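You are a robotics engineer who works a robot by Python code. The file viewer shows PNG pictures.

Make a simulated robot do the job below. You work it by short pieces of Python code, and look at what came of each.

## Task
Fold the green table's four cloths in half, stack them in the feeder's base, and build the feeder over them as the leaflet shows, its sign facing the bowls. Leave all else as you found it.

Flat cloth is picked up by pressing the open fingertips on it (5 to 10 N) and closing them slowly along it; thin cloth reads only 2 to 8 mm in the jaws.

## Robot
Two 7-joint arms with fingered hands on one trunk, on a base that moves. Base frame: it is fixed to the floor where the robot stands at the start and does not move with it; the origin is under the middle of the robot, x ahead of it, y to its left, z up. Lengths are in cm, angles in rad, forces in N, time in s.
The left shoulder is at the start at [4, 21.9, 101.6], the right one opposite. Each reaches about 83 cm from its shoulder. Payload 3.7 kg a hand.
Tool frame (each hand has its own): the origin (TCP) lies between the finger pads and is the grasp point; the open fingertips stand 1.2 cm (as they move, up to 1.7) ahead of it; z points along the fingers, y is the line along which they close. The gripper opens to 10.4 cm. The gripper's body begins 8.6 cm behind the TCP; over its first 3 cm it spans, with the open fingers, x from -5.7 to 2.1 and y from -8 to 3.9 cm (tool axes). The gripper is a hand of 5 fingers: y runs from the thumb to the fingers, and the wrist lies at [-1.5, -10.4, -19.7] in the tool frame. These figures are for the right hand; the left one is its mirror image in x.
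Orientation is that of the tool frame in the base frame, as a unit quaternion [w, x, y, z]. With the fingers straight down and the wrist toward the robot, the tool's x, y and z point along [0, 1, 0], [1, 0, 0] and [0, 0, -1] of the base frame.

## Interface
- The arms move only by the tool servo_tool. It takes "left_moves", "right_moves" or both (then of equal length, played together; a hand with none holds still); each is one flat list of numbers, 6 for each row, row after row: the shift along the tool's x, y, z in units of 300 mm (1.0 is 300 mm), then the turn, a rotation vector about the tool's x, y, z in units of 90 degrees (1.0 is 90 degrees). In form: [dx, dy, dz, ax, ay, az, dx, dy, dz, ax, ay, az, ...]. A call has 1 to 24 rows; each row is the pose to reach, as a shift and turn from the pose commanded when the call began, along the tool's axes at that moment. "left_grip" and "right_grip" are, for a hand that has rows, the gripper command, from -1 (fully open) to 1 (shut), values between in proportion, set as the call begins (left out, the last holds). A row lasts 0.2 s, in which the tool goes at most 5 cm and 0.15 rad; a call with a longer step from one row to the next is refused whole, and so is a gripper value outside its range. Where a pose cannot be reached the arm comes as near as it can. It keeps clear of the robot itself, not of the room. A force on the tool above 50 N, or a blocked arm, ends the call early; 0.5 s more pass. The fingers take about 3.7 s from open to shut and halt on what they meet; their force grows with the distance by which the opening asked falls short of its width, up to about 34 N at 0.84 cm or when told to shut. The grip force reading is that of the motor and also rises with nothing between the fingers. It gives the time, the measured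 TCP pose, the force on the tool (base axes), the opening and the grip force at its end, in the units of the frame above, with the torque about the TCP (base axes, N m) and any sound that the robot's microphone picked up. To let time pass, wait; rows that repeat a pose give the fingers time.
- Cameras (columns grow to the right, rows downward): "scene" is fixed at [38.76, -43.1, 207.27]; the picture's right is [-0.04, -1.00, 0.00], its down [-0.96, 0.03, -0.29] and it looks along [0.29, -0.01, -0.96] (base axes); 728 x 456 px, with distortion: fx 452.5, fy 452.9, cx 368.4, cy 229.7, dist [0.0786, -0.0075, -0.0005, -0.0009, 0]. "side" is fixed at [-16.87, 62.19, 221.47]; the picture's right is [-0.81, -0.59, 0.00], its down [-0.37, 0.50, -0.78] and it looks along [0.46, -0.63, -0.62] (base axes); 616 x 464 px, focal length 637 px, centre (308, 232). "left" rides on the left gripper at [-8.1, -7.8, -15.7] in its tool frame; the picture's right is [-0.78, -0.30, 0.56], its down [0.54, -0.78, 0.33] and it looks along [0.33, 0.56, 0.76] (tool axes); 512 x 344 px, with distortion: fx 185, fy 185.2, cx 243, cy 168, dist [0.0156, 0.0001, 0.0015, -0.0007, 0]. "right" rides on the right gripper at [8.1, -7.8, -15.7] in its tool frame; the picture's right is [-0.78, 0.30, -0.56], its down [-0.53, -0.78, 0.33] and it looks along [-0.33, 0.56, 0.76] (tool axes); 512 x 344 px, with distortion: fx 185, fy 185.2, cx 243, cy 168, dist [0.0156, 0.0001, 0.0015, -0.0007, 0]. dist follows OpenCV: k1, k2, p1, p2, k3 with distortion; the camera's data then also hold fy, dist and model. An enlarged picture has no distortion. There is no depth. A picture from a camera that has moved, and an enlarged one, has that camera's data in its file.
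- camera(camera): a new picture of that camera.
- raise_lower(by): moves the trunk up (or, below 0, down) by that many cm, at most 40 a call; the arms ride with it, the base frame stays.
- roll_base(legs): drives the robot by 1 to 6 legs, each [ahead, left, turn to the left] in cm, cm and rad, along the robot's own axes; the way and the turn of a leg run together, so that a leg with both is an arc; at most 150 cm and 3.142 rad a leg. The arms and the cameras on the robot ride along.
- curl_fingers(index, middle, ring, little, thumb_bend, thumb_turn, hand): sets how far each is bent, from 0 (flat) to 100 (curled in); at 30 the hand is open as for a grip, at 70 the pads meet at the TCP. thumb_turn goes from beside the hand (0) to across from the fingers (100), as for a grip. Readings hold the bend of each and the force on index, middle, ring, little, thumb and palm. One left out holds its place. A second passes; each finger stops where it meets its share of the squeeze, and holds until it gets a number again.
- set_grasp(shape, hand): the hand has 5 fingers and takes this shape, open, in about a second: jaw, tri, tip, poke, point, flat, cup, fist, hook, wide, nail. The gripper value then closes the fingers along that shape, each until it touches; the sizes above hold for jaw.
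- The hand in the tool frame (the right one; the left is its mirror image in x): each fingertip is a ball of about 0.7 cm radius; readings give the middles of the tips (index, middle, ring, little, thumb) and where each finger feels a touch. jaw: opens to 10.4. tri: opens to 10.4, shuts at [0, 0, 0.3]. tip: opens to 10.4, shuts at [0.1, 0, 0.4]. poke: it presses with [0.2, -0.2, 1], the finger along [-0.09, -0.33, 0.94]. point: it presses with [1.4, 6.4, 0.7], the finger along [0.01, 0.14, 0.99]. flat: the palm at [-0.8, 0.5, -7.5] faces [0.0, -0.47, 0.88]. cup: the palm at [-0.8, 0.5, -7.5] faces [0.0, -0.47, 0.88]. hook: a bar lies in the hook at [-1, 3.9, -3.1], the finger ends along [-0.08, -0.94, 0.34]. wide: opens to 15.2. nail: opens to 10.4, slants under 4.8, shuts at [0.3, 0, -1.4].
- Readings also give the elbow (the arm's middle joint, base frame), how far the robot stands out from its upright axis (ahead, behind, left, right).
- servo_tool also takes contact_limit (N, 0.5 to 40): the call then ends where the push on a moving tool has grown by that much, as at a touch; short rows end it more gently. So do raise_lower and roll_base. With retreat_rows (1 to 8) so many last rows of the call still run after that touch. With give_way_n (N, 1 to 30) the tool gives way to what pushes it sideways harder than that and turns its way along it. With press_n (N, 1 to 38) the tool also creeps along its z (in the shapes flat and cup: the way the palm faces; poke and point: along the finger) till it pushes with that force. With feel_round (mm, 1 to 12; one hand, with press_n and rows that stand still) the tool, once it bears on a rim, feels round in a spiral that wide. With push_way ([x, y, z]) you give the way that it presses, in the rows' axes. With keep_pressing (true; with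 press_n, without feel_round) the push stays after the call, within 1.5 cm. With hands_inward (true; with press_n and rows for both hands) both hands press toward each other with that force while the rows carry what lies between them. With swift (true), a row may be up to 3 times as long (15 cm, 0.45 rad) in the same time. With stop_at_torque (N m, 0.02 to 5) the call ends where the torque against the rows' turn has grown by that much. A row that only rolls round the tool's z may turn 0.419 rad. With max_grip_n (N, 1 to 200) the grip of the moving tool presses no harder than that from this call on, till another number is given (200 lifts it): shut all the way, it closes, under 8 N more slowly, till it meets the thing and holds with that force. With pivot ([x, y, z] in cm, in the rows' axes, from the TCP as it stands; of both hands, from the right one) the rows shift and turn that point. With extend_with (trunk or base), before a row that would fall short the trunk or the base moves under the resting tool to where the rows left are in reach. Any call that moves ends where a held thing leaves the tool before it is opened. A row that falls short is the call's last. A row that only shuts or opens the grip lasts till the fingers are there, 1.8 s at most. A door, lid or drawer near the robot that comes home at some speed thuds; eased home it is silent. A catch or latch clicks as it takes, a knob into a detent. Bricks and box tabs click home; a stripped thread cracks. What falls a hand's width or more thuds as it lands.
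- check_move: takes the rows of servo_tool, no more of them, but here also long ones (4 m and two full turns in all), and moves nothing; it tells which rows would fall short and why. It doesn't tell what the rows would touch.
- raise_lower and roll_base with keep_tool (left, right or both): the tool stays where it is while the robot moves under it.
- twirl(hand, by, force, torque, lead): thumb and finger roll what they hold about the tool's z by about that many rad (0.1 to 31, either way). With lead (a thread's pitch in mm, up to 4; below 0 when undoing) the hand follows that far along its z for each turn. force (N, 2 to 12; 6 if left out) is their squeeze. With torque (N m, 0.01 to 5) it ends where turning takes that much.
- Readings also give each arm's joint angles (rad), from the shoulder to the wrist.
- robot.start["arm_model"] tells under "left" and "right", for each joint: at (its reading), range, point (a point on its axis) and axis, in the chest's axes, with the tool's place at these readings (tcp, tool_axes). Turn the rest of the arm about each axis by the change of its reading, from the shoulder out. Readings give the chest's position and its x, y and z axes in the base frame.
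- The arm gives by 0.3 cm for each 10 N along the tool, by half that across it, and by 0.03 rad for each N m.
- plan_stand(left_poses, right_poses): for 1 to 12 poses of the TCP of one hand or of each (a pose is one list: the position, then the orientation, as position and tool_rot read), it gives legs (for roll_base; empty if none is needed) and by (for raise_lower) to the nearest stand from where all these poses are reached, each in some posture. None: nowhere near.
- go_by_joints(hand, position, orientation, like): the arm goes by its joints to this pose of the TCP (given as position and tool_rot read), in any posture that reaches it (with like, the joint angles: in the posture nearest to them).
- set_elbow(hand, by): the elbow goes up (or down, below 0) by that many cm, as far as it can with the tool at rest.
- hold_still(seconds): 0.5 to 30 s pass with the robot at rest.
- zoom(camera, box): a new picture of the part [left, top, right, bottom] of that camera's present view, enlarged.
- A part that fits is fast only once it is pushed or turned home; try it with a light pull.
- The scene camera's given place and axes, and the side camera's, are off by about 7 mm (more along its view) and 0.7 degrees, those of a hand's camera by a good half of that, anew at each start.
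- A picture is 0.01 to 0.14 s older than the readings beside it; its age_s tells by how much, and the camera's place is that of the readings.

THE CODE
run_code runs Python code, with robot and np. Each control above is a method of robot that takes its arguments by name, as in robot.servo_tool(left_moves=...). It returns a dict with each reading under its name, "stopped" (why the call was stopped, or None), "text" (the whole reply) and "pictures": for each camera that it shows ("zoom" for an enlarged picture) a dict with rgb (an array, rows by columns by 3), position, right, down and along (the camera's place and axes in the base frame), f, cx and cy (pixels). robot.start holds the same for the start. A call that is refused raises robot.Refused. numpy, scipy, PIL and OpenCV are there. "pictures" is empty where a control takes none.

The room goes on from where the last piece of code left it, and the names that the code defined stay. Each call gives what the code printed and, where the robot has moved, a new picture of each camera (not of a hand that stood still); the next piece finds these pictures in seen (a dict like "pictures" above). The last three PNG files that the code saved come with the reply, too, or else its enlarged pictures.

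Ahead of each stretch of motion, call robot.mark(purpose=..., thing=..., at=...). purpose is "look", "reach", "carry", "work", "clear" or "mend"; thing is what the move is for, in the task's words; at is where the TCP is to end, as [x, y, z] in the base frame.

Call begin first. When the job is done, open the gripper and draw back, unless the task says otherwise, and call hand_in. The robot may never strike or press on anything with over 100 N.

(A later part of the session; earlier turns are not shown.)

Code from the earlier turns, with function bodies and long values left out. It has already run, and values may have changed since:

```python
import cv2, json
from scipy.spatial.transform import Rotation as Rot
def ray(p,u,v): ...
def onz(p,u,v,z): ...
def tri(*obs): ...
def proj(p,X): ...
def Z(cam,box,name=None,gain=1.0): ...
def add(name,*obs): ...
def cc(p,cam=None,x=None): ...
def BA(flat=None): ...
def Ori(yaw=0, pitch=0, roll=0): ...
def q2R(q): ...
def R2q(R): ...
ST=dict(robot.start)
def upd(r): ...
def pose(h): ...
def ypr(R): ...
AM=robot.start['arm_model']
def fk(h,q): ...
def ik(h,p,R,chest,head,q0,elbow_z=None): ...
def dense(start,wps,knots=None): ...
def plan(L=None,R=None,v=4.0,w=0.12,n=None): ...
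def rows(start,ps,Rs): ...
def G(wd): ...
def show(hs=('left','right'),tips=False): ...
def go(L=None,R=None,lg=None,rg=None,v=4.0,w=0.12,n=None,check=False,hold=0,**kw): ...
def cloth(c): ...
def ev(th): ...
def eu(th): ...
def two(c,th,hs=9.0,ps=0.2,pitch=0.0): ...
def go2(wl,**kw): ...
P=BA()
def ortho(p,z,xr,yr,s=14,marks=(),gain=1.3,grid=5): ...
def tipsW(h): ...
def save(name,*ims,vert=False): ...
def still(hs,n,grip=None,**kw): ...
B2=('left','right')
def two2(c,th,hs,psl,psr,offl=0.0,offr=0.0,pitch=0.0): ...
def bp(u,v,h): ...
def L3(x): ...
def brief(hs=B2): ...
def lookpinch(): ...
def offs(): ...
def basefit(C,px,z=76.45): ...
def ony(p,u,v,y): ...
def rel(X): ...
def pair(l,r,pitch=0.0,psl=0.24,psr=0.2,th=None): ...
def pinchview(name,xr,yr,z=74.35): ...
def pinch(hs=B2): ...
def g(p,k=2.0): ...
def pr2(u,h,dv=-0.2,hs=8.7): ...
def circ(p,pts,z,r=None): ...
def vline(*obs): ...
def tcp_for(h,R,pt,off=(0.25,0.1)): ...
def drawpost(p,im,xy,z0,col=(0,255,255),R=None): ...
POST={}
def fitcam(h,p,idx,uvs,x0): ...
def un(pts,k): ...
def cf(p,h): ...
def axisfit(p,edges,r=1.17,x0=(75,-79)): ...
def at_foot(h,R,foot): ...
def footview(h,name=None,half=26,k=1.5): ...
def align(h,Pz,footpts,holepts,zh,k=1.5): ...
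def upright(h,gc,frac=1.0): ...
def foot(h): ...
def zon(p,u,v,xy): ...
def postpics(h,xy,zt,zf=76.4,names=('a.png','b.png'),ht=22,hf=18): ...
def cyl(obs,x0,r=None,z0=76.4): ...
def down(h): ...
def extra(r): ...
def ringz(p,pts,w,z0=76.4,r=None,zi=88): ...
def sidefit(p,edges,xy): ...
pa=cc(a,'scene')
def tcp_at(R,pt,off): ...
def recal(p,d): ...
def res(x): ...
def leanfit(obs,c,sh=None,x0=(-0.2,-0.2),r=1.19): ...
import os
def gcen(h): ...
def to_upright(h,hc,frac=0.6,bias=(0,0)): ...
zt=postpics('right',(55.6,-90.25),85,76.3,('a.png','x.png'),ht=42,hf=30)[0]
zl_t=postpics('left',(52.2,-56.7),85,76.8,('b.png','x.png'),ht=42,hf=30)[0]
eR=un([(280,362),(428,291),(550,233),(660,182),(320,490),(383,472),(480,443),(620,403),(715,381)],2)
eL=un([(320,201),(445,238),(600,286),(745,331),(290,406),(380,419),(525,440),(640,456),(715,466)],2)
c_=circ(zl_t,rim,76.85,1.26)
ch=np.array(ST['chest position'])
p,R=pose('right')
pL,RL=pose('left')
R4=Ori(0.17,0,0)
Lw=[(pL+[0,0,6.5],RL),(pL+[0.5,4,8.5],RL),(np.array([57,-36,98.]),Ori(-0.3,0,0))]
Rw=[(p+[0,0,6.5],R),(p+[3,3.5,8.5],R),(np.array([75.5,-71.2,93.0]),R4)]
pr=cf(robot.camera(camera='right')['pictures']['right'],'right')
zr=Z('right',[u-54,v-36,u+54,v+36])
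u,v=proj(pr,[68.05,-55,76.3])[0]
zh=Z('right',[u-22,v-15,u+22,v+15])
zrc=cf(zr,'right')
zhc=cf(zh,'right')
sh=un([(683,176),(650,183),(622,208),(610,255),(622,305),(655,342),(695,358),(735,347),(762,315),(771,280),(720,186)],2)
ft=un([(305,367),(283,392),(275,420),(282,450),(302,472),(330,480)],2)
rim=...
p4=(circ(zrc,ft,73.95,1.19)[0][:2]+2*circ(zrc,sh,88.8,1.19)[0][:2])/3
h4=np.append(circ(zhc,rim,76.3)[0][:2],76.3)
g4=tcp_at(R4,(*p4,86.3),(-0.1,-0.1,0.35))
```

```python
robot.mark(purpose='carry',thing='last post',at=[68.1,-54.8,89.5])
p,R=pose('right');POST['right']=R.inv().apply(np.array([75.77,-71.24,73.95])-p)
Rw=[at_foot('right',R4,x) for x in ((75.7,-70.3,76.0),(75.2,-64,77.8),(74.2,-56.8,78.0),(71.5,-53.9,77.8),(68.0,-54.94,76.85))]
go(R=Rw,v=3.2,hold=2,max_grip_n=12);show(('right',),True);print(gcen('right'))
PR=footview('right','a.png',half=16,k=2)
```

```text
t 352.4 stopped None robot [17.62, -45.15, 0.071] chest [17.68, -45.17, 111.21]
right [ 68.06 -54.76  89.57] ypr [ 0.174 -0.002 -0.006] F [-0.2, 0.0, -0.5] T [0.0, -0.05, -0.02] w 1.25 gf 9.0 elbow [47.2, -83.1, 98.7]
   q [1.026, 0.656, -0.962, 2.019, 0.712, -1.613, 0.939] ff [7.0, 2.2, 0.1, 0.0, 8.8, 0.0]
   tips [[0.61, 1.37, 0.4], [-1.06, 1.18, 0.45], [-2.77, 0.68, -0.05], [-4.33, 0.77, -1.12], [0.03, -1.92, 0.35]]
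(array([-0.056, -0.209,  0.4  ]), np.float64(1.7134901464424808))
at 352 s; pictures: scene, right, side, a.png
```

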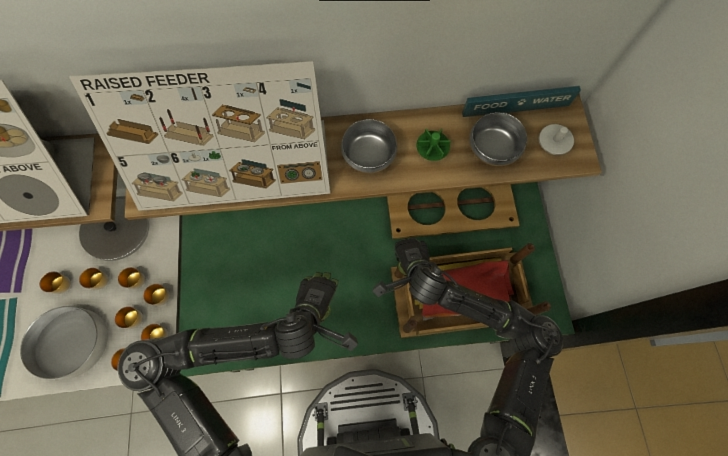

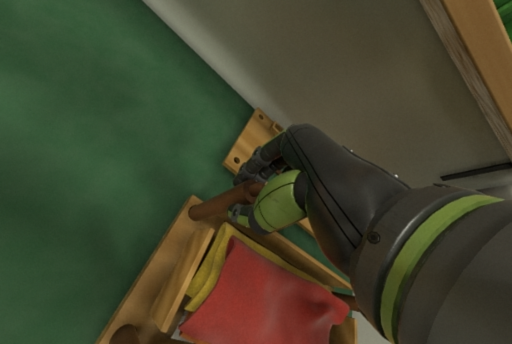

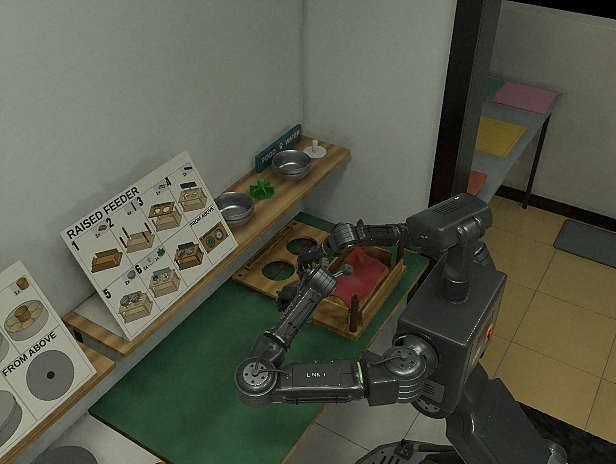

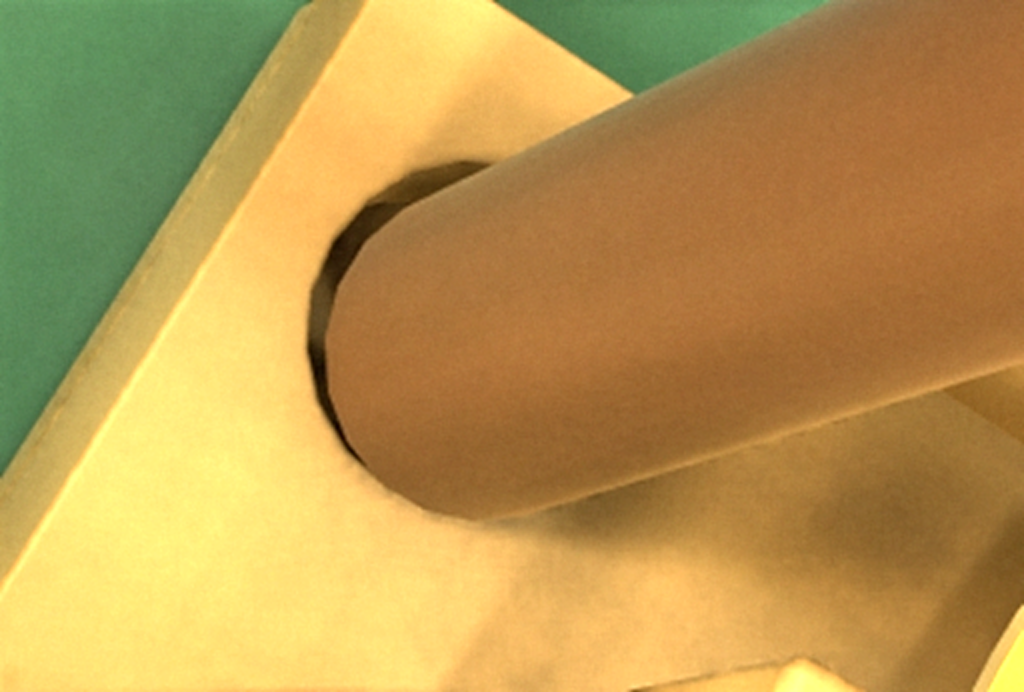

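```python
fp=un([(410,205),(367,240),(338,287),(327,345),(331,405),(352,455),(387,492),(428,513),(480,521)],2);hp=un([(495,164),(465,161),(415,172),(368,201),(333,243),(311,293),(308,350),(319,405),(345,449)],2)
o,e=circ(PR,hp,76.3,1.262);f,e2=circ(PR,fp,76.85,1.19);print(o,e,f,e2)
h4=np.array([o[0],o[1],76.3])
p,R=pose('right');POST['right']=R.inv().apply(np.array([f[0],f[1],76.85])-p)
Rr=upright('right',gcen('right')[0]);print(ypr(Rr))
r_=go(R=[at_foot('right',Rr,h4+[0,0,0.35]),at_foot('right',Rr,h4+[0,0,-0.3])],n=5,contact_limit=3);show(('right',))
robot.mark(purpose='work',thing='last post into its hole',at=[68.1,-54.8,87.3])
r_=still(('right',),4,press_n=7,max_grip_n=20);show(('right',),True)
if not r_['stopped']:
    r_=upd(robot.curl_fingers(hand='right',ring=79));show(('right',),True);print(ST['right_bend'],gcen('right'))
PR=footview('right','a.png',half=16,k=2)
```

```text
[ 68.009 -54.851   1.2  ] 0.008282390115887495 [ 67.758 -54.876   1.2  ] 0.020876396900558536
[ 0.174 -0.011 -0.006]
STOPPED stopped in row 5 (right hand): the force on the tool changed by as much as was asked; the commanded pose now lies on the row's line, as far along as the tool got
t 353.9 stopped stopped in row 5 (right hand): the force on the tool changed by as much as was asked; the commanded pose now lies on the row's line, as far along as the tool got robot [17.62, -45.15, 0.071] chest [17.68, -45.17, 111.21]
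right [ 68.23 -54.82  89.15] ypr [ 0.177 -0.008 -0.006] F [0.0, -0.2, 0.0] T [0.02, -0.05, 0.01] w 1.25 gf 10.3 elbow [46.99, -83.19, 98.52]
   q [1.016, 0.66, -0.965, 2.018, 0.698, -1.597, 0.937] ff [8.3, 3.0, 0.0, 0.0, 10.5, 0.0]
t 354.8 stopped None robot [17.62, -45.15, 0.071] chest [17.6, -45.17, 111.2]
right [ 68.26 -54.79  88.98] ypr [ 0.174 -0.012 -0.005] F [-0.2, 0.2, 5.7] T [0.01, -0.05, -0.05] w 0.98 gf 19.5 elbow [46.91, -83.2, 98.39]
   q [1.011, 0.66, -0.967, 2.016, 0.689, -1.588, 0.937] ff [15.1, 7.4, 0.0, 0.1, 19.7, 0.0]
   tips [[0.59, 1.38, 0.49], [-1.06, 1.18, 0.45], [-2.77, 0.68, -0.05], [-4.26, 0.68, -1.23], [0.1, -1.67, 0.25]]
t 355.7 stopped None robot [17.62, -45.15, 0.071] chest [17.6, -45.17, 111.2]
right [ 68.27 -54.77  88.96] ypr [ 0.174 -0.014 -0.004] F [-0.3, 0.1, 5.0] T [0.03, -0.09, -0.02] w 1.7 gf 18.4 elbow [46.91, -83.21, 98.3]
   q [1.009, 0.66, -0.967, 2.016, 0.689, -1.588, 0.937] ff [11.5, 6.5, 0.0, 0.0, 17.4, 0.0]
   tips [[0.59, 1.56, 0.51], [-1.1, 1.26, 0.51], [-2.6, -0.61, -0.75], [-4.26, 0.68, -1.23], [-0.04, -1.59, 0.28]]
[62.0, 65.0, 75.0, 71.0, 64.0, 100.0] (array([-0.012,  0.042,  0.433]), np.float64(1.6326838771107886))
at 356 s; pictures: scene, right, side, a.png
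```

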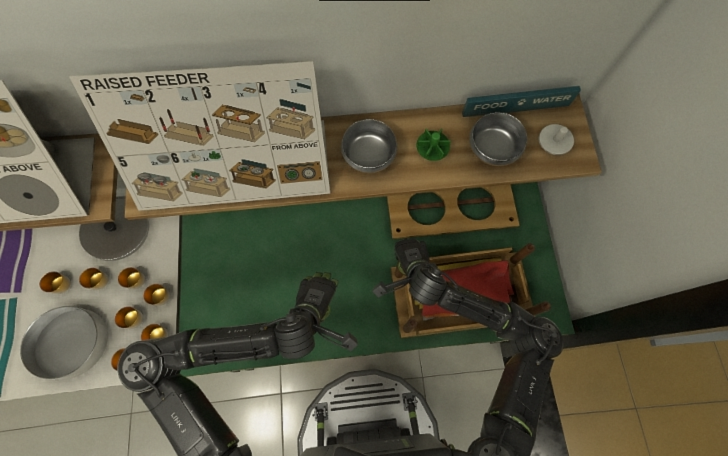

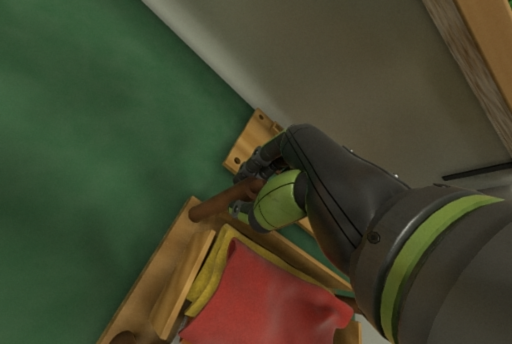

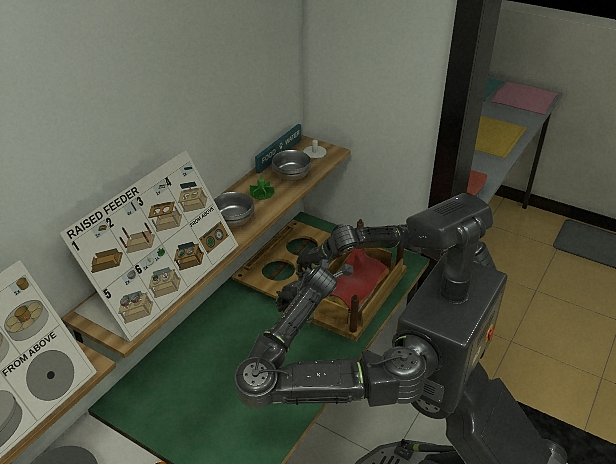

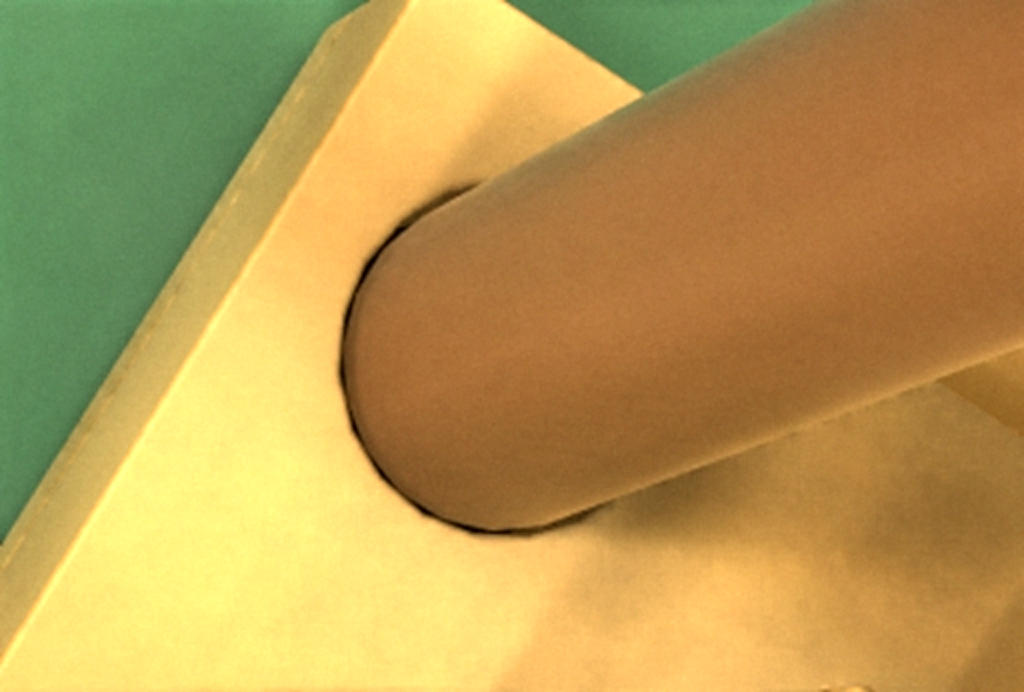

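```python
def pressrows(h,dw,n,k=3,**kw):
    d=pose(h)[1].inv().apply(dw)/30
    mv=np.concatenate([np.append(d*min(1,(i+1)/k),[0,0,0]) for i in range(n)])
    r=upd(robot.servo_tool(**{h+'_moves':[float(x) for x in mv]},push_way=down(h),**kw));return r
r_=pressrows('right',[-0.3,-0.05,0],12,press_n=25);show(('right',),True);print(gcen('right'))
zt=postpics('right',(68.0,-54.85),85,76.3,('a.png','x.png'),ht=42,hf=30)[0];os.remove('x.png')
```

```text
t 358.5 stopped None robot [17.62, -45.15, 0.071] chest [17.45, -45.18, 111.2]
right [ 67.98 -54.79  86.11] ypr [ 0.174 -0.022 -0.005] F [-1.8, -1.5, 15.3] T [0.02, -0.07, -0.02] w 1.73 gf 19.5 elbow [45.88, -83.6, 96.89]
   q [0.944, 0.67, -0.991, 2.014, 0.621, -1.525, 0.949] ff [10.7, 9.1, 0.1, 0.0, 18.6, 0.0]
   tips [[0.87, 1.81, 0.45], [-1.17, 1.15, 0.42], [-2.48, -1.06, -1.65], [-4.26, 0.68, -1.23], [0.1, -1.42, 0.21]]
(array([0.247, 0.252, 0.36 ]), np.float64(1.6781258917992627))
at 359 s; pictures: scene, right, side, a.png
```

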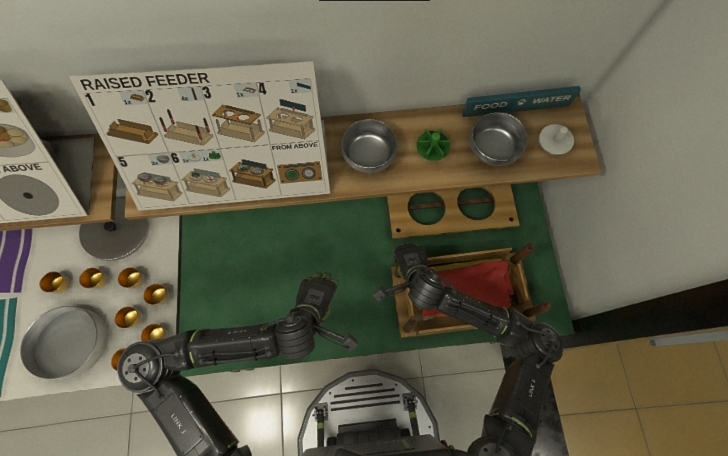

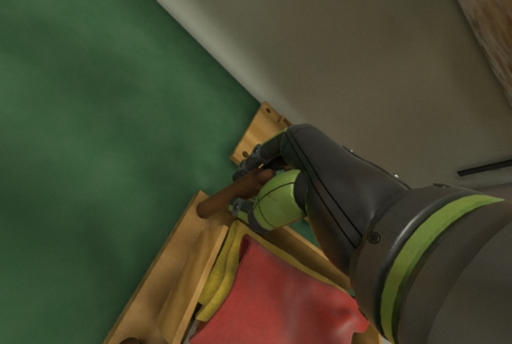

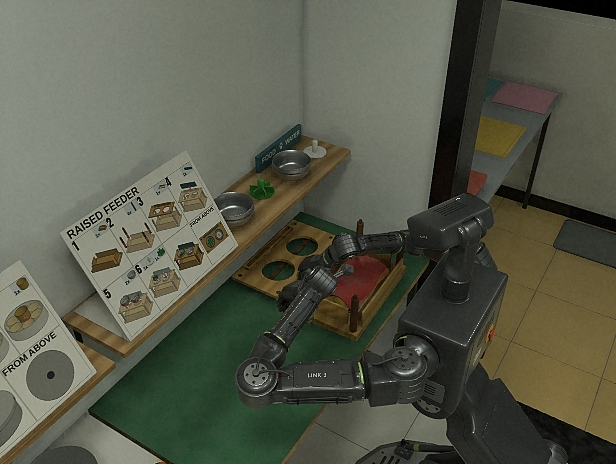

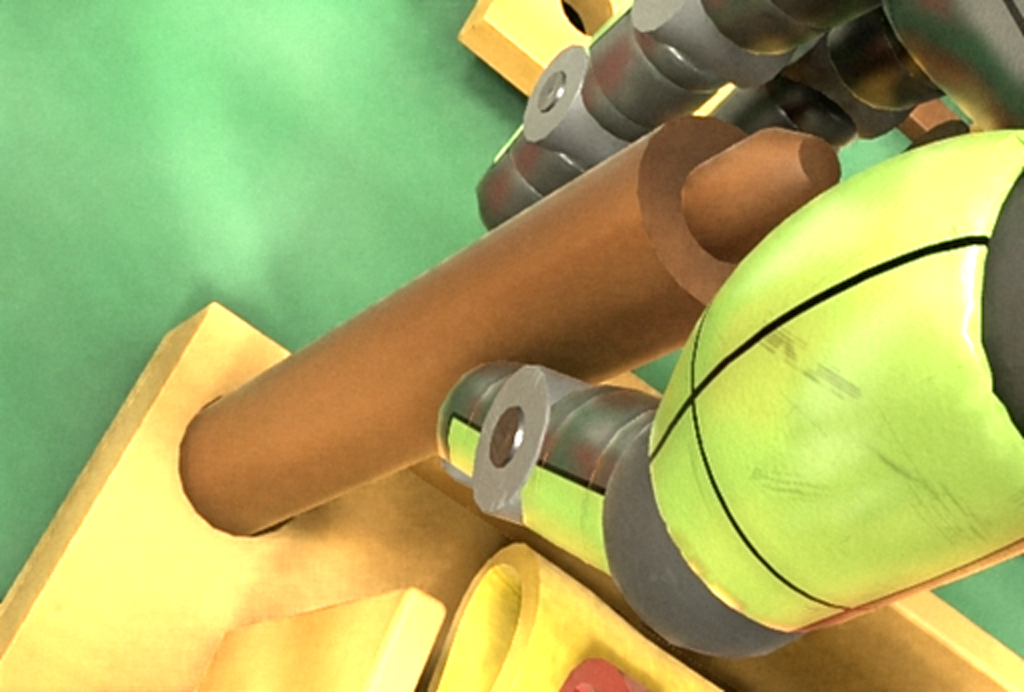

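```python
eR=un([(222,397),(292,354),(400,287),(490,232),(660,127),(293,517),(370,482),(435,456),(605,379),(680,348)],2)
rim=un([(220,397),(200,408),(185,430),(179,460),(183,490),(196,512),(218,529),(248,537),(275,531),(292,518)],2);c_=circ(zt,rim,76.3,1.26);print(c_,circ(zt,rim,76.3))
cR,axR=leanfit([(zt,eR)],np.append(c_[0][:2],76.3),(zt,un([(700,116),(675,118),(652,135),(638,170),(640,215),(657,257),(680,285),(705,303),(735,124)],2)),(0,0))
```

```text
(array([ 68.008, -54.854,   1.2  ]), np.float64(0.023702329511353648)) (array([ 68.017, -54.857,   1.268]), np.float64(0.0171408145726073))
lean [0.024 0.021] off [0.011 0.019] shoulder t 13.23 res 0.022
at 359 s; pictures: none, as the robot has not moved
```

```python
p,R=pose('right')
r_=go(R=[(p+[-0.25,-0.22,0.95],R)],n=4,hold=1);show(('right',),True)
print(pose('right')[0]+pose('right')[1].apply(gcen('right')[0]))
zt=postpics('right',(68.0,-54.85),85,76.3,('a.png','x.png'),ht=42,hf=30)[0];os.remove('x.png')
```

```text
t 359.7 stopped None robot [17.62, -45.15, 0.071] chest [17.73, -45.16, 111.17]
right [ 67.71 -55.06  86.22] ypr [ 0.174 -0.012 -0.005] F [1.7, 1.1, 0.0] T [0.03, -0.14, 0.0] w 1.74 gf 16.9 elbow [45.81, -83.81, 97.09]
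   q [0.944, 0.681, -0.986, 2.032, 0.635, -1.541, 0.949] ff [11.4, 8.1, 0.1, 0.0, 14.9, 0.0]
   tips [[0.84, 1.84, 0.56], [-1.22, 1.28, 0.38], [-2.48, -1.06, -1.65], [-4.26, 0.68, -1.23], [0.21, -1.27, 0.23]]
[ 68.05  -54.865  85.834]
at 360 s; pictures: scene, side, a.png
```

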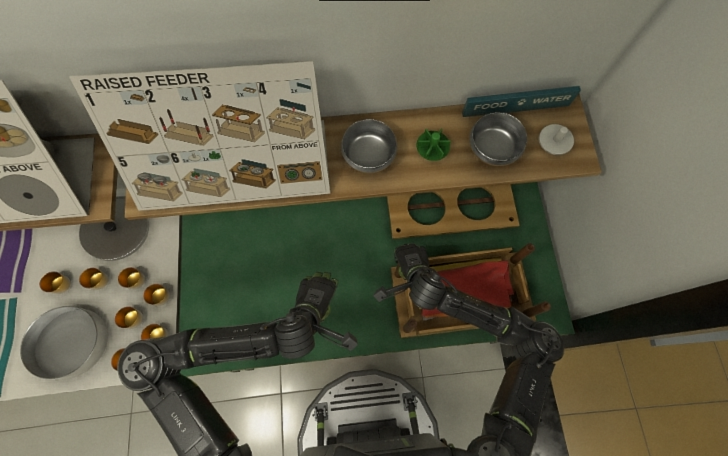

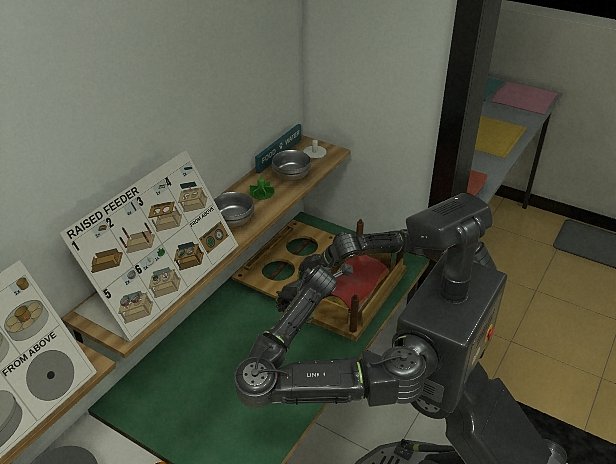

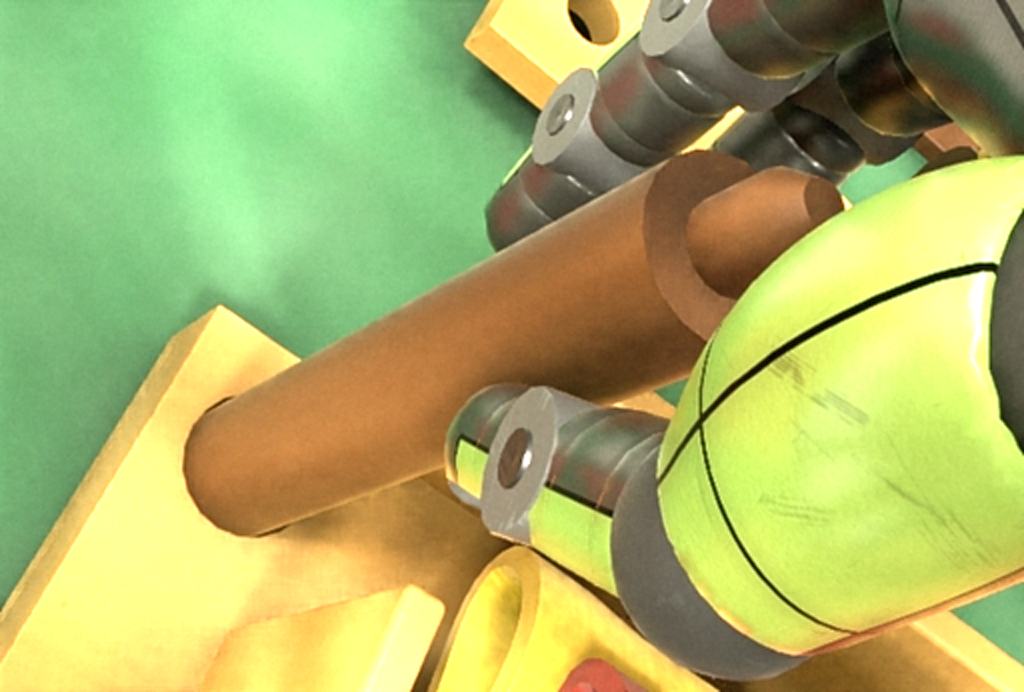

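```python
sP=Z('scene',[380,172,530,250]);save('a.png',cv2.resize(g(sP,1.8),None,fx=2,fy=2,interpolation=cv2.INTER_CUBIC))
dP=Z('side',[225,212,345,305]);save('b.png',cv2.resize(g(dP,2.2),None,fx=2,fy=2,interpolation=cv2.INTER_CUBIC))
lP=Z('left',[235,0,385,110]);save('c.png',cv2.resize(g(lP,2.4),None,fx=2,fy=2,interpolation=cv2.INTER_CUBIC))
print({k:v.round(2) for k,v in P.items() if k.startswith('t')})
```

```text
{'tNL': array([ 81.4 , -55.16,  77.2 ]), 'tFL': array([ 97.  , -54.05,  77.12]), 'tNR': array([ 83.84, -88.99,  77.17]), 'tFR': array([ 99.45, -87.91,  76.97])}
at 360 s; pictures: a.png, b.png, c.png
```

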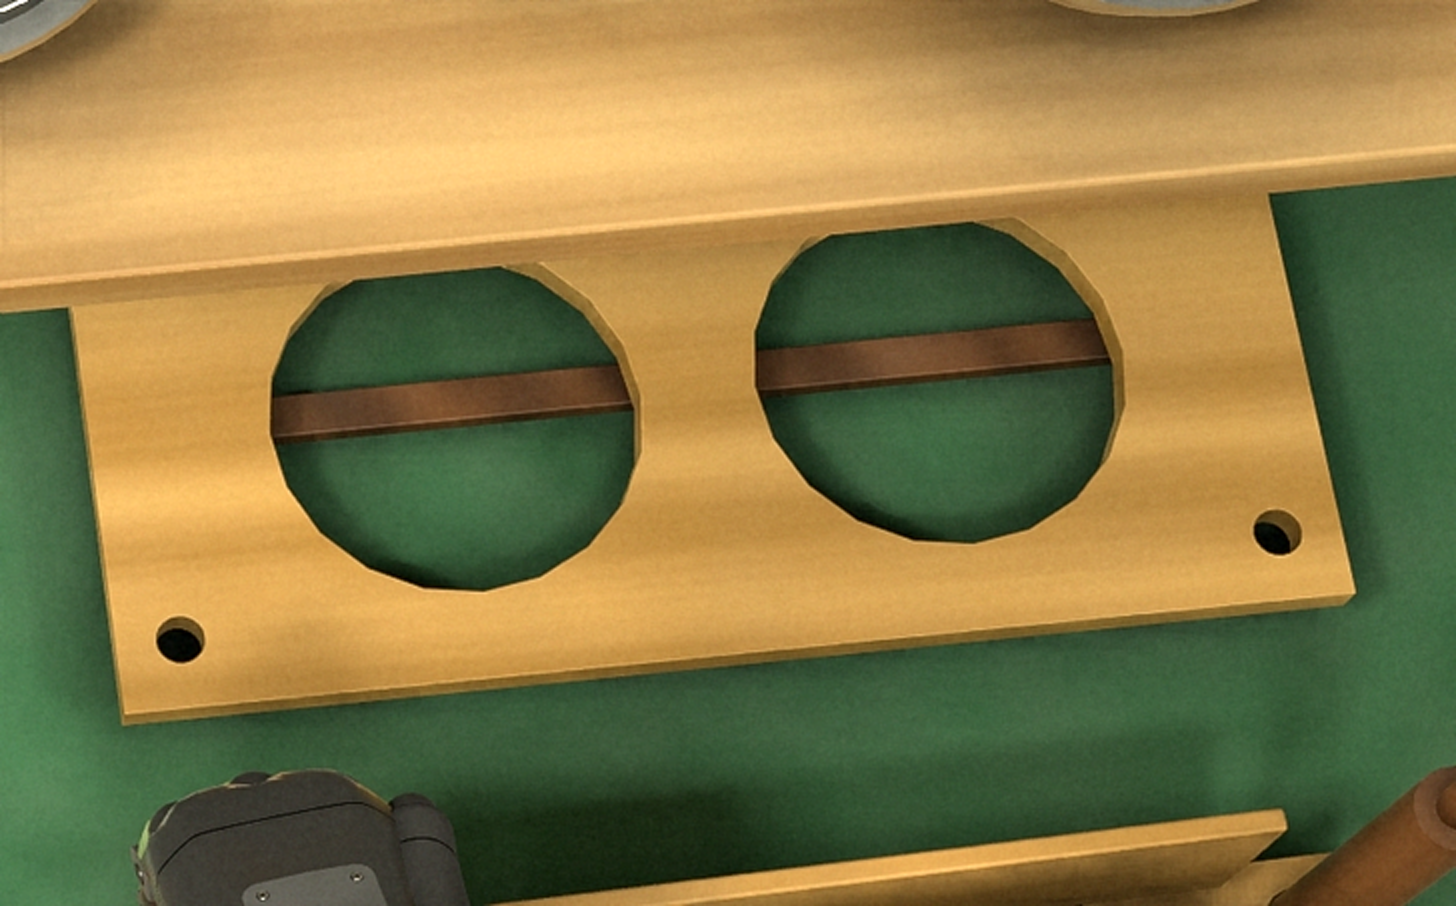

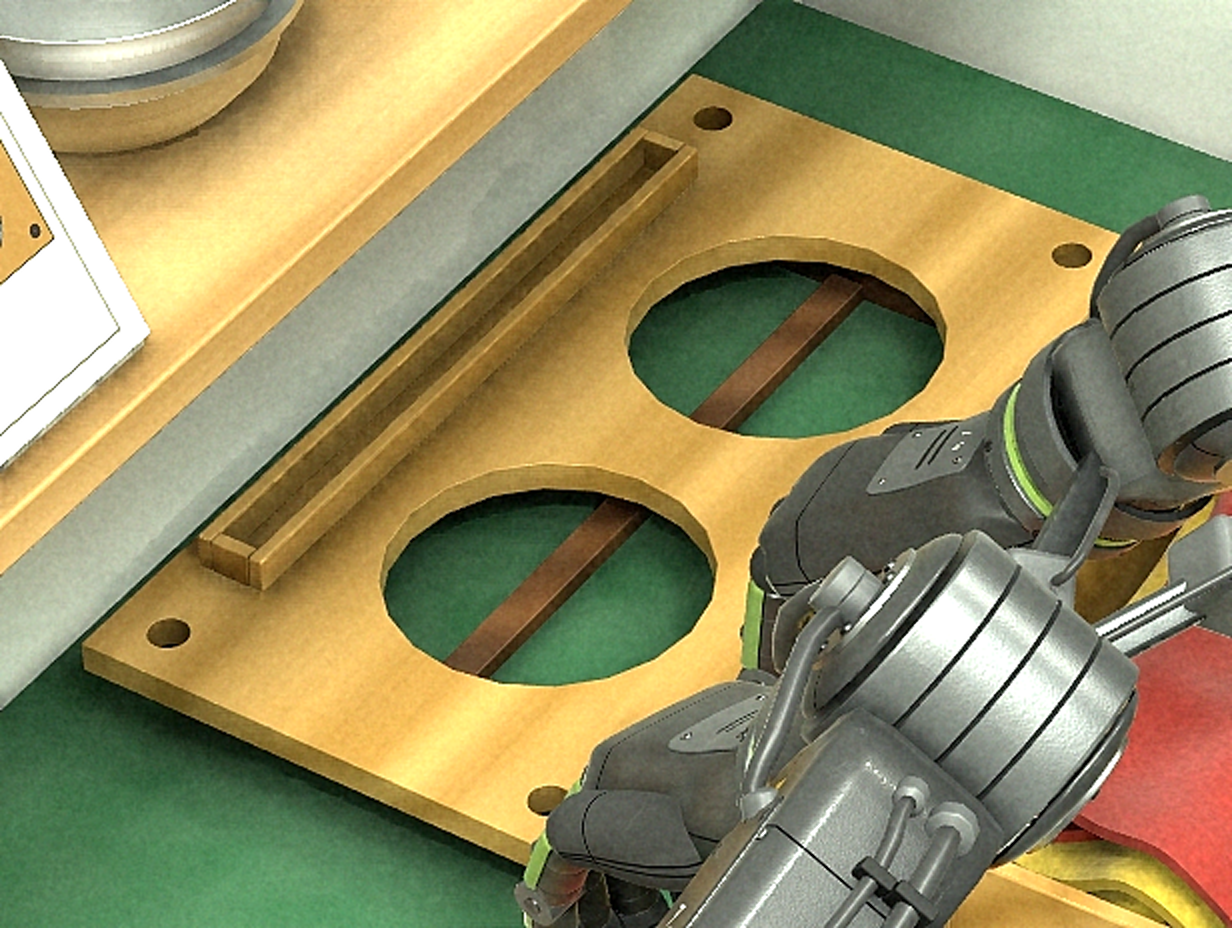

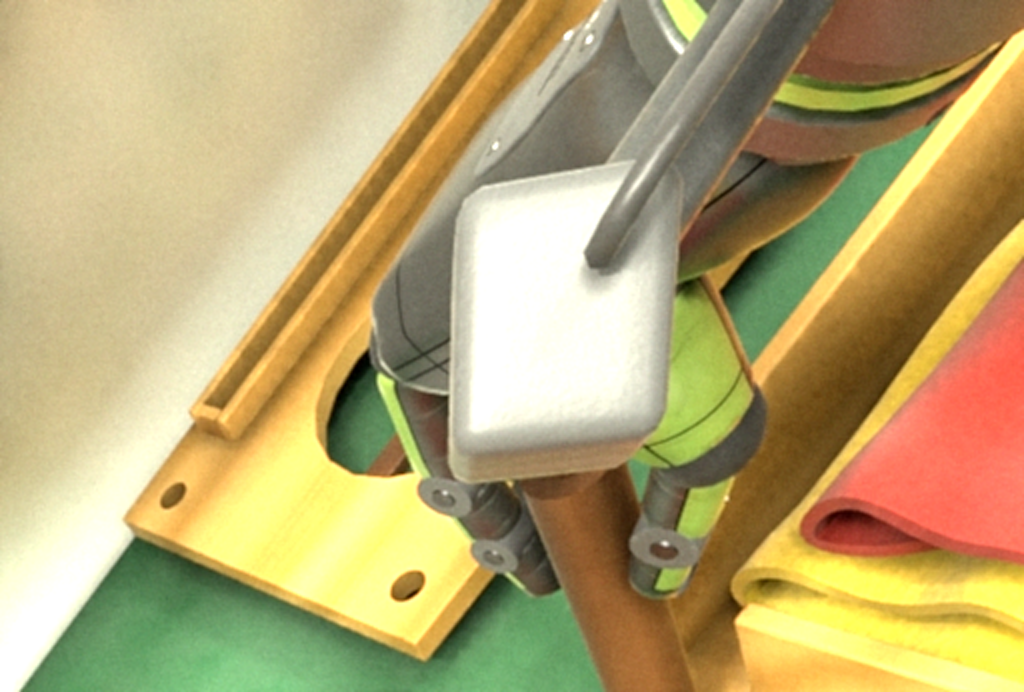

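```python
sPc=cc(sP,'scene');dPc=cc(dP,'side');ZP=77.15
def S(p,pts,z,k=2): return np.array([onz(p,u,v,z) for u,v in un(pts,k)])
hN=S(sPc,[(180,639),(1278,532)],ZP);print(hN)
ang=np.arctan2(hN[1,0]-hN[0,0],hN[0,1]-hN[1,1]);pu=np.array([np.cos(ang),np.sin(ang),0]);pv=np.array([-np.sin(ang),np.cos(ang),0]);PC=hN.mean(0)+7.8*pu;print(ang,PC,np.linalg.norm(hN[0]-hN[1]))
pr_=lambda X:np.stack([(np.atleast_2d(X)-PC)@pu,(np.atleast_2d(X)-PC)@pv],1)
print('corners',pr_(S(sPc,[(122,712),(1355,593)],ZP)))
for pts in ([(271,397),(287,335),(330,283),(541,263),(593,300),(628,352),(642,410),(641,460),(622,507),(588,548),(540,578),(484,591),(425,588),(368,568),(320,532),(288,487),(272,442)],[(755,345),(770,285),(806,240),(1015,218),(1065,255),(1103,303),(1124,362),(1124,410),(1108,460),(1077,498),(1032,527),(974,543),(915,541),(860,521),(812,489),(777,442),(757,393)]):
    c,e=circ(sPc,un(pts,2),ZP);print('bowl hole',pr_([c[0],c[1],ZP]),c[2],e)
print('pin hole r',circ(sPc,un([(156,640),(180,616),(205,638),(181,662)],2),ZP))
hs=S(dPc,[(168,633),(712,118),(1072,255)],ZP);print('side holes',hs,pr_(hs))
print('side corners',pr_(S(dPc,[(83,640),(695,74)],ZP)))
c=S(dPc,[(83,640)],ZP)[0];print('thick',zon(dPc,*un([(84,667)],2)[0],c[:2]))
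c=S(dPc,[(262,590)],ZP)[0];zr_=zon(dPc,*un([(262,563)],2)[0],c[:2])[2];print('rail corner',pr_(c),'rail top',zr_)
print('rail outer',pr_(S(dPc,[(197,537),(262,563),(640,127),(698,148)],zr_)),'inner',pr_(S(dPc,[(220,533),(257,548),(644,137),(679,150)],zr_)))
```

```text
[[ 81.437 -55.204  77.15 ]
 [ 83.774 -88.97   77.15 ]]
0.06911110072564973 [ 90.387 -71.548  77.15 ] 33.84705789356883
corners [[ -9.921  18.951]
 [ -9.981 -18.861]]
bowl hole [[-1.437  7.524]] 5.78813404078729 0.06536720059266798
bowl hole [[-1.457 -7.559]] 5.756002408837196 0.051877798078462156
pin hole r (array([ 81.437, -55.219,   0.739]), np.float64(0.004907189158571801))
side holes [[ 97.006 -53.985  77.15 ]
 [ 99.375 -87.79   77.15 ]
 [ 83.768 -88.872  77.15 ]] [[  7.816  17.065]
 [  7.846 -16.824]
 [ -7.799 -16.826]]
side corners [[ 10.051  18.868]
 [  9.889 -18.787]]
thick [ 99.154 -51.987  75.927]
rail corner [[ 6.406 13.606]] rail top 78.36840745949314
rail outer [[  9.039  13.644]
 [  6.349  13.56 ]
 [  8.926 -13.625]
 [  6.398 -13.689]] inner [[  8.494  13.061]
 [  6.953  13.023]
 [  8.463 -13.195]
 [  6.928 -13.218]]
at 360 s; pictures: none, as the robot has not moved
```

```python
Rpl=Rot.from_euler('z',ang)
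def grip_rel(h,psi=0.2,pit=0.14,rol=0.08):
    s=1 if h=='left' else -1
    d=np.array([np.cos(psi),-s*np.sin(psi),0]);H=np.array([-1.45,s*7.54,0]);t2=8.5/np.cos(psi)
    mid=H-d*(5.77+t2)/2;n=np.array([-d[1],d[0],0])
    X=mid-s*0.35*n+[0,0,-0.6+0.1]
    return X,Ori(-s*psi,pit,-s*rol)
def hands(Cp,Rp_,off=None):
    o={}
    for h in B2:
        X,R=grip_rel(h);o[h]=(np.array(Cp)+Rp_.apply(X)+(off[h] if off else 0),Rp_*R)
    return o
Hg=hands(PC,Rpl);Hp=hands((62.2,-72.2,91.3),Rot.from_euler('z',0.093));Hl=hands((85,-71.9,93.5),Rpl)
posts=np.array([bp(u,v,0) for u in(-7.75,7.75) for v in(-16.85,16.85)]);posts[:,2]=91.3;print(posts)
def segd(a,b,X):
    t=np.clip((X-a)@(b-a)/((b-a)@(b-a)),0,1);return np.linalg.norm(X-(a+t[:,None]*(b-a)),axis=1).min()
for st_ in ((26,-46.5,-0.25,111),(26,-46.5,-0.25,116),(26,-46.5,-0.12,113),(28,-46.5,-0.15,115)):
    print(st_)
    for nm,H in (('grasp',Hg),('lift',Hl),('place',Hp)):
        for h in B2:
            q,e,pts=ik(h,*H[h],np.array([st_[0],st_[1],st_[3]]),st_[2],np.array(ST[h+'_joint angles']),elbow_z=st_[3])
            print('  ',nm,h,q.round(2),round(e,2),'elbow',pts[3].round(0),'wrist',pts[5].round(1),'pin dist',round(segd(pts[3],pts[5],posts),1))
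print({h:(Hg[h][0],Hg[h][0]+Hg[h][1].apply([8.1*(1 if h=='right' else -1),-7.8,-15.7])) for h in B2})
```

```text
[[ 56.053 -89.707  91.3  ]
 [ 52.924 -56.153  91.3  ]
 [ 71.486 -88.268  91.3  ]
 [ 68.357 -54.714  91.3  ]]
(26, -46.5, -0.25, 111)
   grasp left [ 1.6   0.03 -2.13  1.18  1.26 -0.9   1.56] 0.0 elbow [ 66. -35. 111.] wrist [ 74.1 -59.5  97.5] pin dist 9.3
   grasp right [ 1.61  0.45 -2.24  0.97  2.24 -0.58 -0.25] 0.0 elbow [ 50. -88. 111.] wrist [ 75.9 -85.7  97.5] pin dist 7.9
   lift left [ 1.56  0.17 -1.47  1.49  1.06 -1.53  1.46] 0.0 elbow [ 67. -31. 111.] wrist [ 68.7 -59.8 113.8] pin dist 21.9
   lift right [ 1.55  0.78 -1.46  1.4   1.56 -1.16  0.13] 0.0 elbow [ 43. -95. 111.] wrist [ 70.5 -86.1 113.8] pin dist 21.0
   place left [ 1.57 -0.08 -1.55  2.02  1.13 -1.84  2.21] 0.0 elbow [ 65. -38. 111.] wrist [ 45.6 -60.5 111.6] pin dist 20.3
   place right [ 1.49  1.46 -1.47  2.26  1.51 -1.09  0.3 ] 0.0 elbow [  22. -100.  111.] wrist [ 48.  -86.7 111.6] pin dist 22.0
(26, -46.5, -0.25, 116)
   grasp left [ 1.62 -0.12 -2.45  1.08  1.44 -0.66  1.64] 0.0 elbow [ 64. -39. 116.] wrist [ 74.1 -59.5  97.5] pin dist 9.6
   grasp right [ 1.58  0.3  -2.57  0.85  2.82 -0.46 -0.6 ] 0.01 elbow [ 52. -84. 115.] wrist [ 75.9 -85.7  97.5] pin dist 8.0
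   lift left [ 1.58  0.17 -1.65  1.49  1.08 -1.38  1.54] 0.0 elbow [ 67. -31. 116.] wrist [ 68.7 -59.8 113.8] pin dist 22.8
   lift right [ 1.57  0.78 -1.65  1.4   1.6  -0.98  0.12] 0.0 elbow [ 43. -95. 116.] wrist [ 70.5 -86.1 113.8] pin dist 22.6
   place left [ 1.58 -0.09 -1.73  2.01  1.08 -1.69  2.28] 0.0 elbow [ 65. -39. 116.] wrist [ 45.6 -60.5 111.6] pin dist 21.5
   place right [ 1.6   1.45 -1.78  2.25  1.39 -0.92  0.32] 0.0 elbow [  22. -100.  116.] wrist [ 48.  -86.7 111.6] pin dist 22.0
(26, -46.5, -0.12, 113)
   grasp left [ 1.62 -0.25 -2.37  0.95  1.56 -0.72  1.43] 0.0 elbow [ 62. -38. 113.] wrist [ 74.1 -59.5  97.5] pin dist 9.3
   grasp right [ 1.61  0.65 -2.27  1.12  2.12 -0.49 -0.14] 0.0 elbow [ 51. -90. 113.] wrist [ 75.9 -85.7  97.5] pin dist 7.9
   lift left [ 1.57 -0.   -1.54  1.35  1.08 -1.42  1.4 ] 0.0 elbow [ 64. -31. 113.] wrist [ 68.7 -59.8 113.8] pin dist 22.4
   lift right [ 1.56  1.   -1.53  1.54  1.55 -1.09  0.19] 0.0 elbow [ 43. -96. 113.] wrist [ 70.5 -86.1 113.8] pin dist 22.1
   place left [ 1.57 -0.18 -1.62  1.94  1.09 -1.74  2.14] 0.0 elbow [ 62. -36. 113.] wrist [ 45.6 -60.5 111.6] pin dist 21.0
   place right [-1.15  1.44  1.12  2.34  1.45 -1.07  0.28] 0.0 elbow [  22. -100.  111.] wrist [ 48.  -86.7 111.6] pin dist 22.0
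(28, -46.5, -0.15, 115)
   grasp left [ 1.62 -0.22 -2.4   1.06  1.44 -0.7   1.6 ] 0.0 elbow [ 64. -38. 115.] wrist [ 74.1 -59.5  97.5] pin dist 9.5
   grasp right [ 1.62  0.62 -2.36  1.16  2.17 -0.41 -0.16] 0.0 elbow [ 53. -90. 115.] wrist [ 75.9 -85.7  97.5] pin dist 8.0
   lift left [ 1.57  0.04 -1.61  1.46  1.08 -1.41  1.52] 0.0 elbow [ 67. -31. 115.] wrist [ 68.7 -59.8 113.8] pin dist 22.7
   lift right [ 1.56  1.01 -1.6   1.6   1.54 -1.02  0.21] 0.0 elbow [ 43. -97. 115.] wrist [ 70.5 -86.1 113.8] pin dist 22.6
   place left [ 1.58 -0.21 -1.69  1.98  1.09 -1.72  2.25] 0.0 elbow [ 64. -38. 115.] wrist [ 45.6 -60.5 111.6] pin dist 21.3
   place right [-1.15  1.42  1.04  2.37  1.39 -1.02  0.27] 0.0 elbow [ 22. -99. 113.] wrist [ 48.  -86.7 111.6] pin dist 22.0
{'left': (array([ 81.214, -63.531,  76.65 ]), array([ 74.921, -69.581,  93.876])), 'right': (array([ 82.406, -80.753,  76.65 ]), array([ 75.34 , -75.628,  93.876]))}
at 360 s; pictures: none, as the robot has not moved
```

```python
def leg_to(x,y,th):
    x0,y0,t0=ST['robot x, y, heading'];d=Rot.from_euler('z',-t0).apply([x-x0,y-y0,0])[:2];t=th-t0
    M=np.eye(2) if abs(t)<1e-4 else np.array([[np.sin(t)/t,-(1-np.cos(t))/t],[(1-np.cos(t))/t,np.sin(t)/t]])
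    al=np.linalg.solve(M,d);return [float(al[0]),float(al[1]),float(t)]
robot.mark(purpose='clear',thing='last post',at=[67.5,-57,98])
still(('right',),3,grip=G(6.0));show(('right',),True)
p,R=pose('right')
go(R=[(p+[0.2,0.1,7.0],R),(np.array([67.5,-58.5,98.]),Ori(0.45,0.08,0.05))],v=3.5);show(('right',))
robot.mark(purpose='reach',thing='top plate',at=[82.4,-80.7,76.7])
r_=upd(robot.set_elbow(hand='right',by=float(110-ST['right_elbow'][2])));show()
lg_=leg_to(26,-46.5,-0.22);print(lg_)
x0,y0,t0=ST['robot x, y, heading']
for h in B2:
    f=lambda X:(Rot.from_euler('z',-0.22-t0).apply(np.array(X)-[x0,y0,0])+[26,-46.5,0]).round(1);print(h,f(pose(h)[0]),f(ST[h+'_elbow']))
```

```text
t 361.5 stopped None robot [17.62, -45.15, 0.071] chest [17.69, -45.18, 111.18]
right [ 67.66 -55.12  86.21] ypr [ 0.174 -0.008 -0.006] F [-0.2, 0.1, -0.1] T [-0.01, -0.04, -0.02] w 5.95 gf 0.0 elbow [45.81, -83.81, 97.09]
   q [0.944, 0.679, -0.986, 2.03, 0.639, -1.543, 0.949] ff [0.0, 0.0, 0.0, 0.1, 0.0, 0.0]
   tips [[0.6, 3.71, 0.42], [-1.12, 3.62, 0.36], [-2.62, 3.73, -0.03], [-4.3, 3.96, -1.23], [0.04, -3.75, 0.23]]
t 363.4 stopped None robot [17.62, -45.15, 0.071] chest [17.7, -45.2, 111.18]
right [ 67.57 -58.52  97.99] ypr [0.452 0.08  0.052] F [-0.1, 0.2, 0.2] T [-0.03, -0.03, -0.02] w 5.95 gf 0.1 elbow [47.21, -85.51, 102.7]
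   q [1.154, 0.742, -0.759, 1.925, 1.138, -1.651, 0.557] ff [0.0, 0.0, 0.1, 0.0, 0.0, 0.0]
t 364.6 stopped None robot [17.62, -45.15, 0.071] chest [17.67, -45.2, 111.04]
left [ 57.13 -35.97  97.92] ypr [-0.304  0.     0.   ] F [-0.4, 0.2, 0.0] T [-0.04, -0.05, 0.0] w 4.94 gf 0.0 elbow [44.5, -2.89, 111.19]
   q [1.552, 0.674, -1.288, 2.269, 1.129, -1.548, 1.175] ff [0.1, 0.0, 0.0, 0.0, 0.0, 0.1]
right [ 67.53 -58.54  97.92] ypr [0.452 0.08  0.052] F [0.0, -0.1, 0.0] T [-0.01, -0.01, -0.01] w 5.95 gf 0.0 elbow [46.0, -88.6, 109.59]
   q [1.468, 0.888, -1.19, 1.925, 1.311, -1.391, 0.651] ff [0.0, 0.0, 0.0, 0.1, 0.0, 0.0]
[8.487151367053196, -0.7250783077383984, -0.291]
left [ 66.5 -49.   97.9] [ 63.9 -13.7 111.2]
right [ 70.  -73.6  97.9] [ 40.7 -96.3 109.6]
at 365 s; pictures: scene, right, side
```

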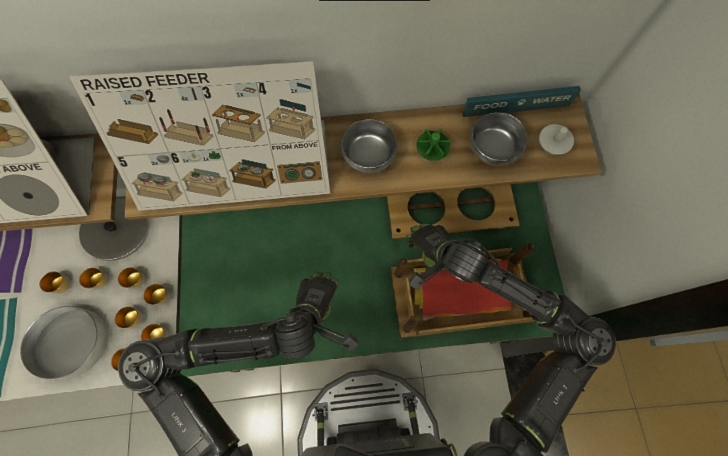

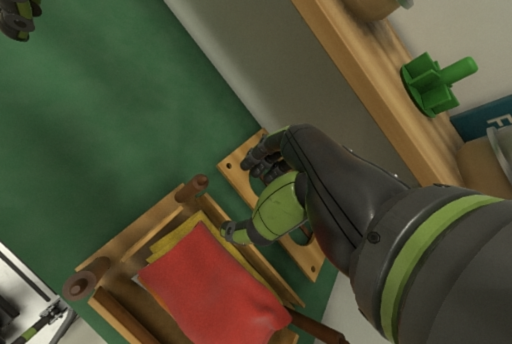

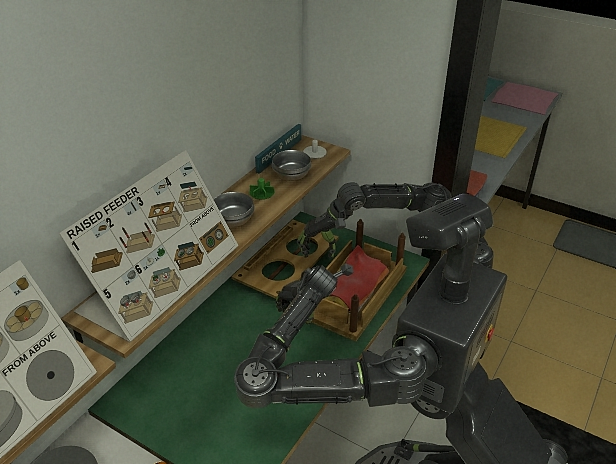

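```python
names=['NR','NL','FR','FL'];PZ={};ims=[]
for nm,X in zip(names,posts):
    u,v=proj(pa,[X[0],X[1],86])[0];z=Z('scene',[u-19,v-12,u+19,v+12]);PZ[nm]=cc(z,'scene');ims.append(g(z,2.3))
save('a.png',np.vstack([np.hstack([ims[3],ims[2]]),np.hstack([ims[1],ims[0]])]));print(ims[0].shape)
r_=upd(robot.roll_base(legs=[leg_to(26,-45.8,-0.22)]));show()
```

```text
(453, 728, 3)
t 366.4 stopped None robot [25.88, -45.34, -0.218] chest [26.16, -45.96, 111.04]
left [ 66.62 -48.32  97.87] ypr [-0.593  0.002  0.001] F [-0.3, 0.5, 0.0] T [-0.07, -0.03, 0.0] w 4.94 gf 0.0 elbow [63.79, -13.0, 111.11]
   q [1.552, 0.674, -1.29, 2.267, 1.129, -1.548, 1.175] ff [0.0, 0.0, 0.1, 0.1, 0.0, 0.0]
right [ 70.2  -72.92  97.84] ypr [0.164 0.08  0.051] F [-0.3, 0.1, -0.3] T [-0.02, -0.04, -0.02] w 5.95 gf 0.0 elbow [40.99, -95.59, 109.61]
   q [1.466, 0.887, -1.19, 1.923, 1.309, -1.391, 0.649] ff [0.0, 0.0, 0.0, 0.1, 0.0, 0.0]
at 366 s; pictures: scene, right, left, side, a.png
```

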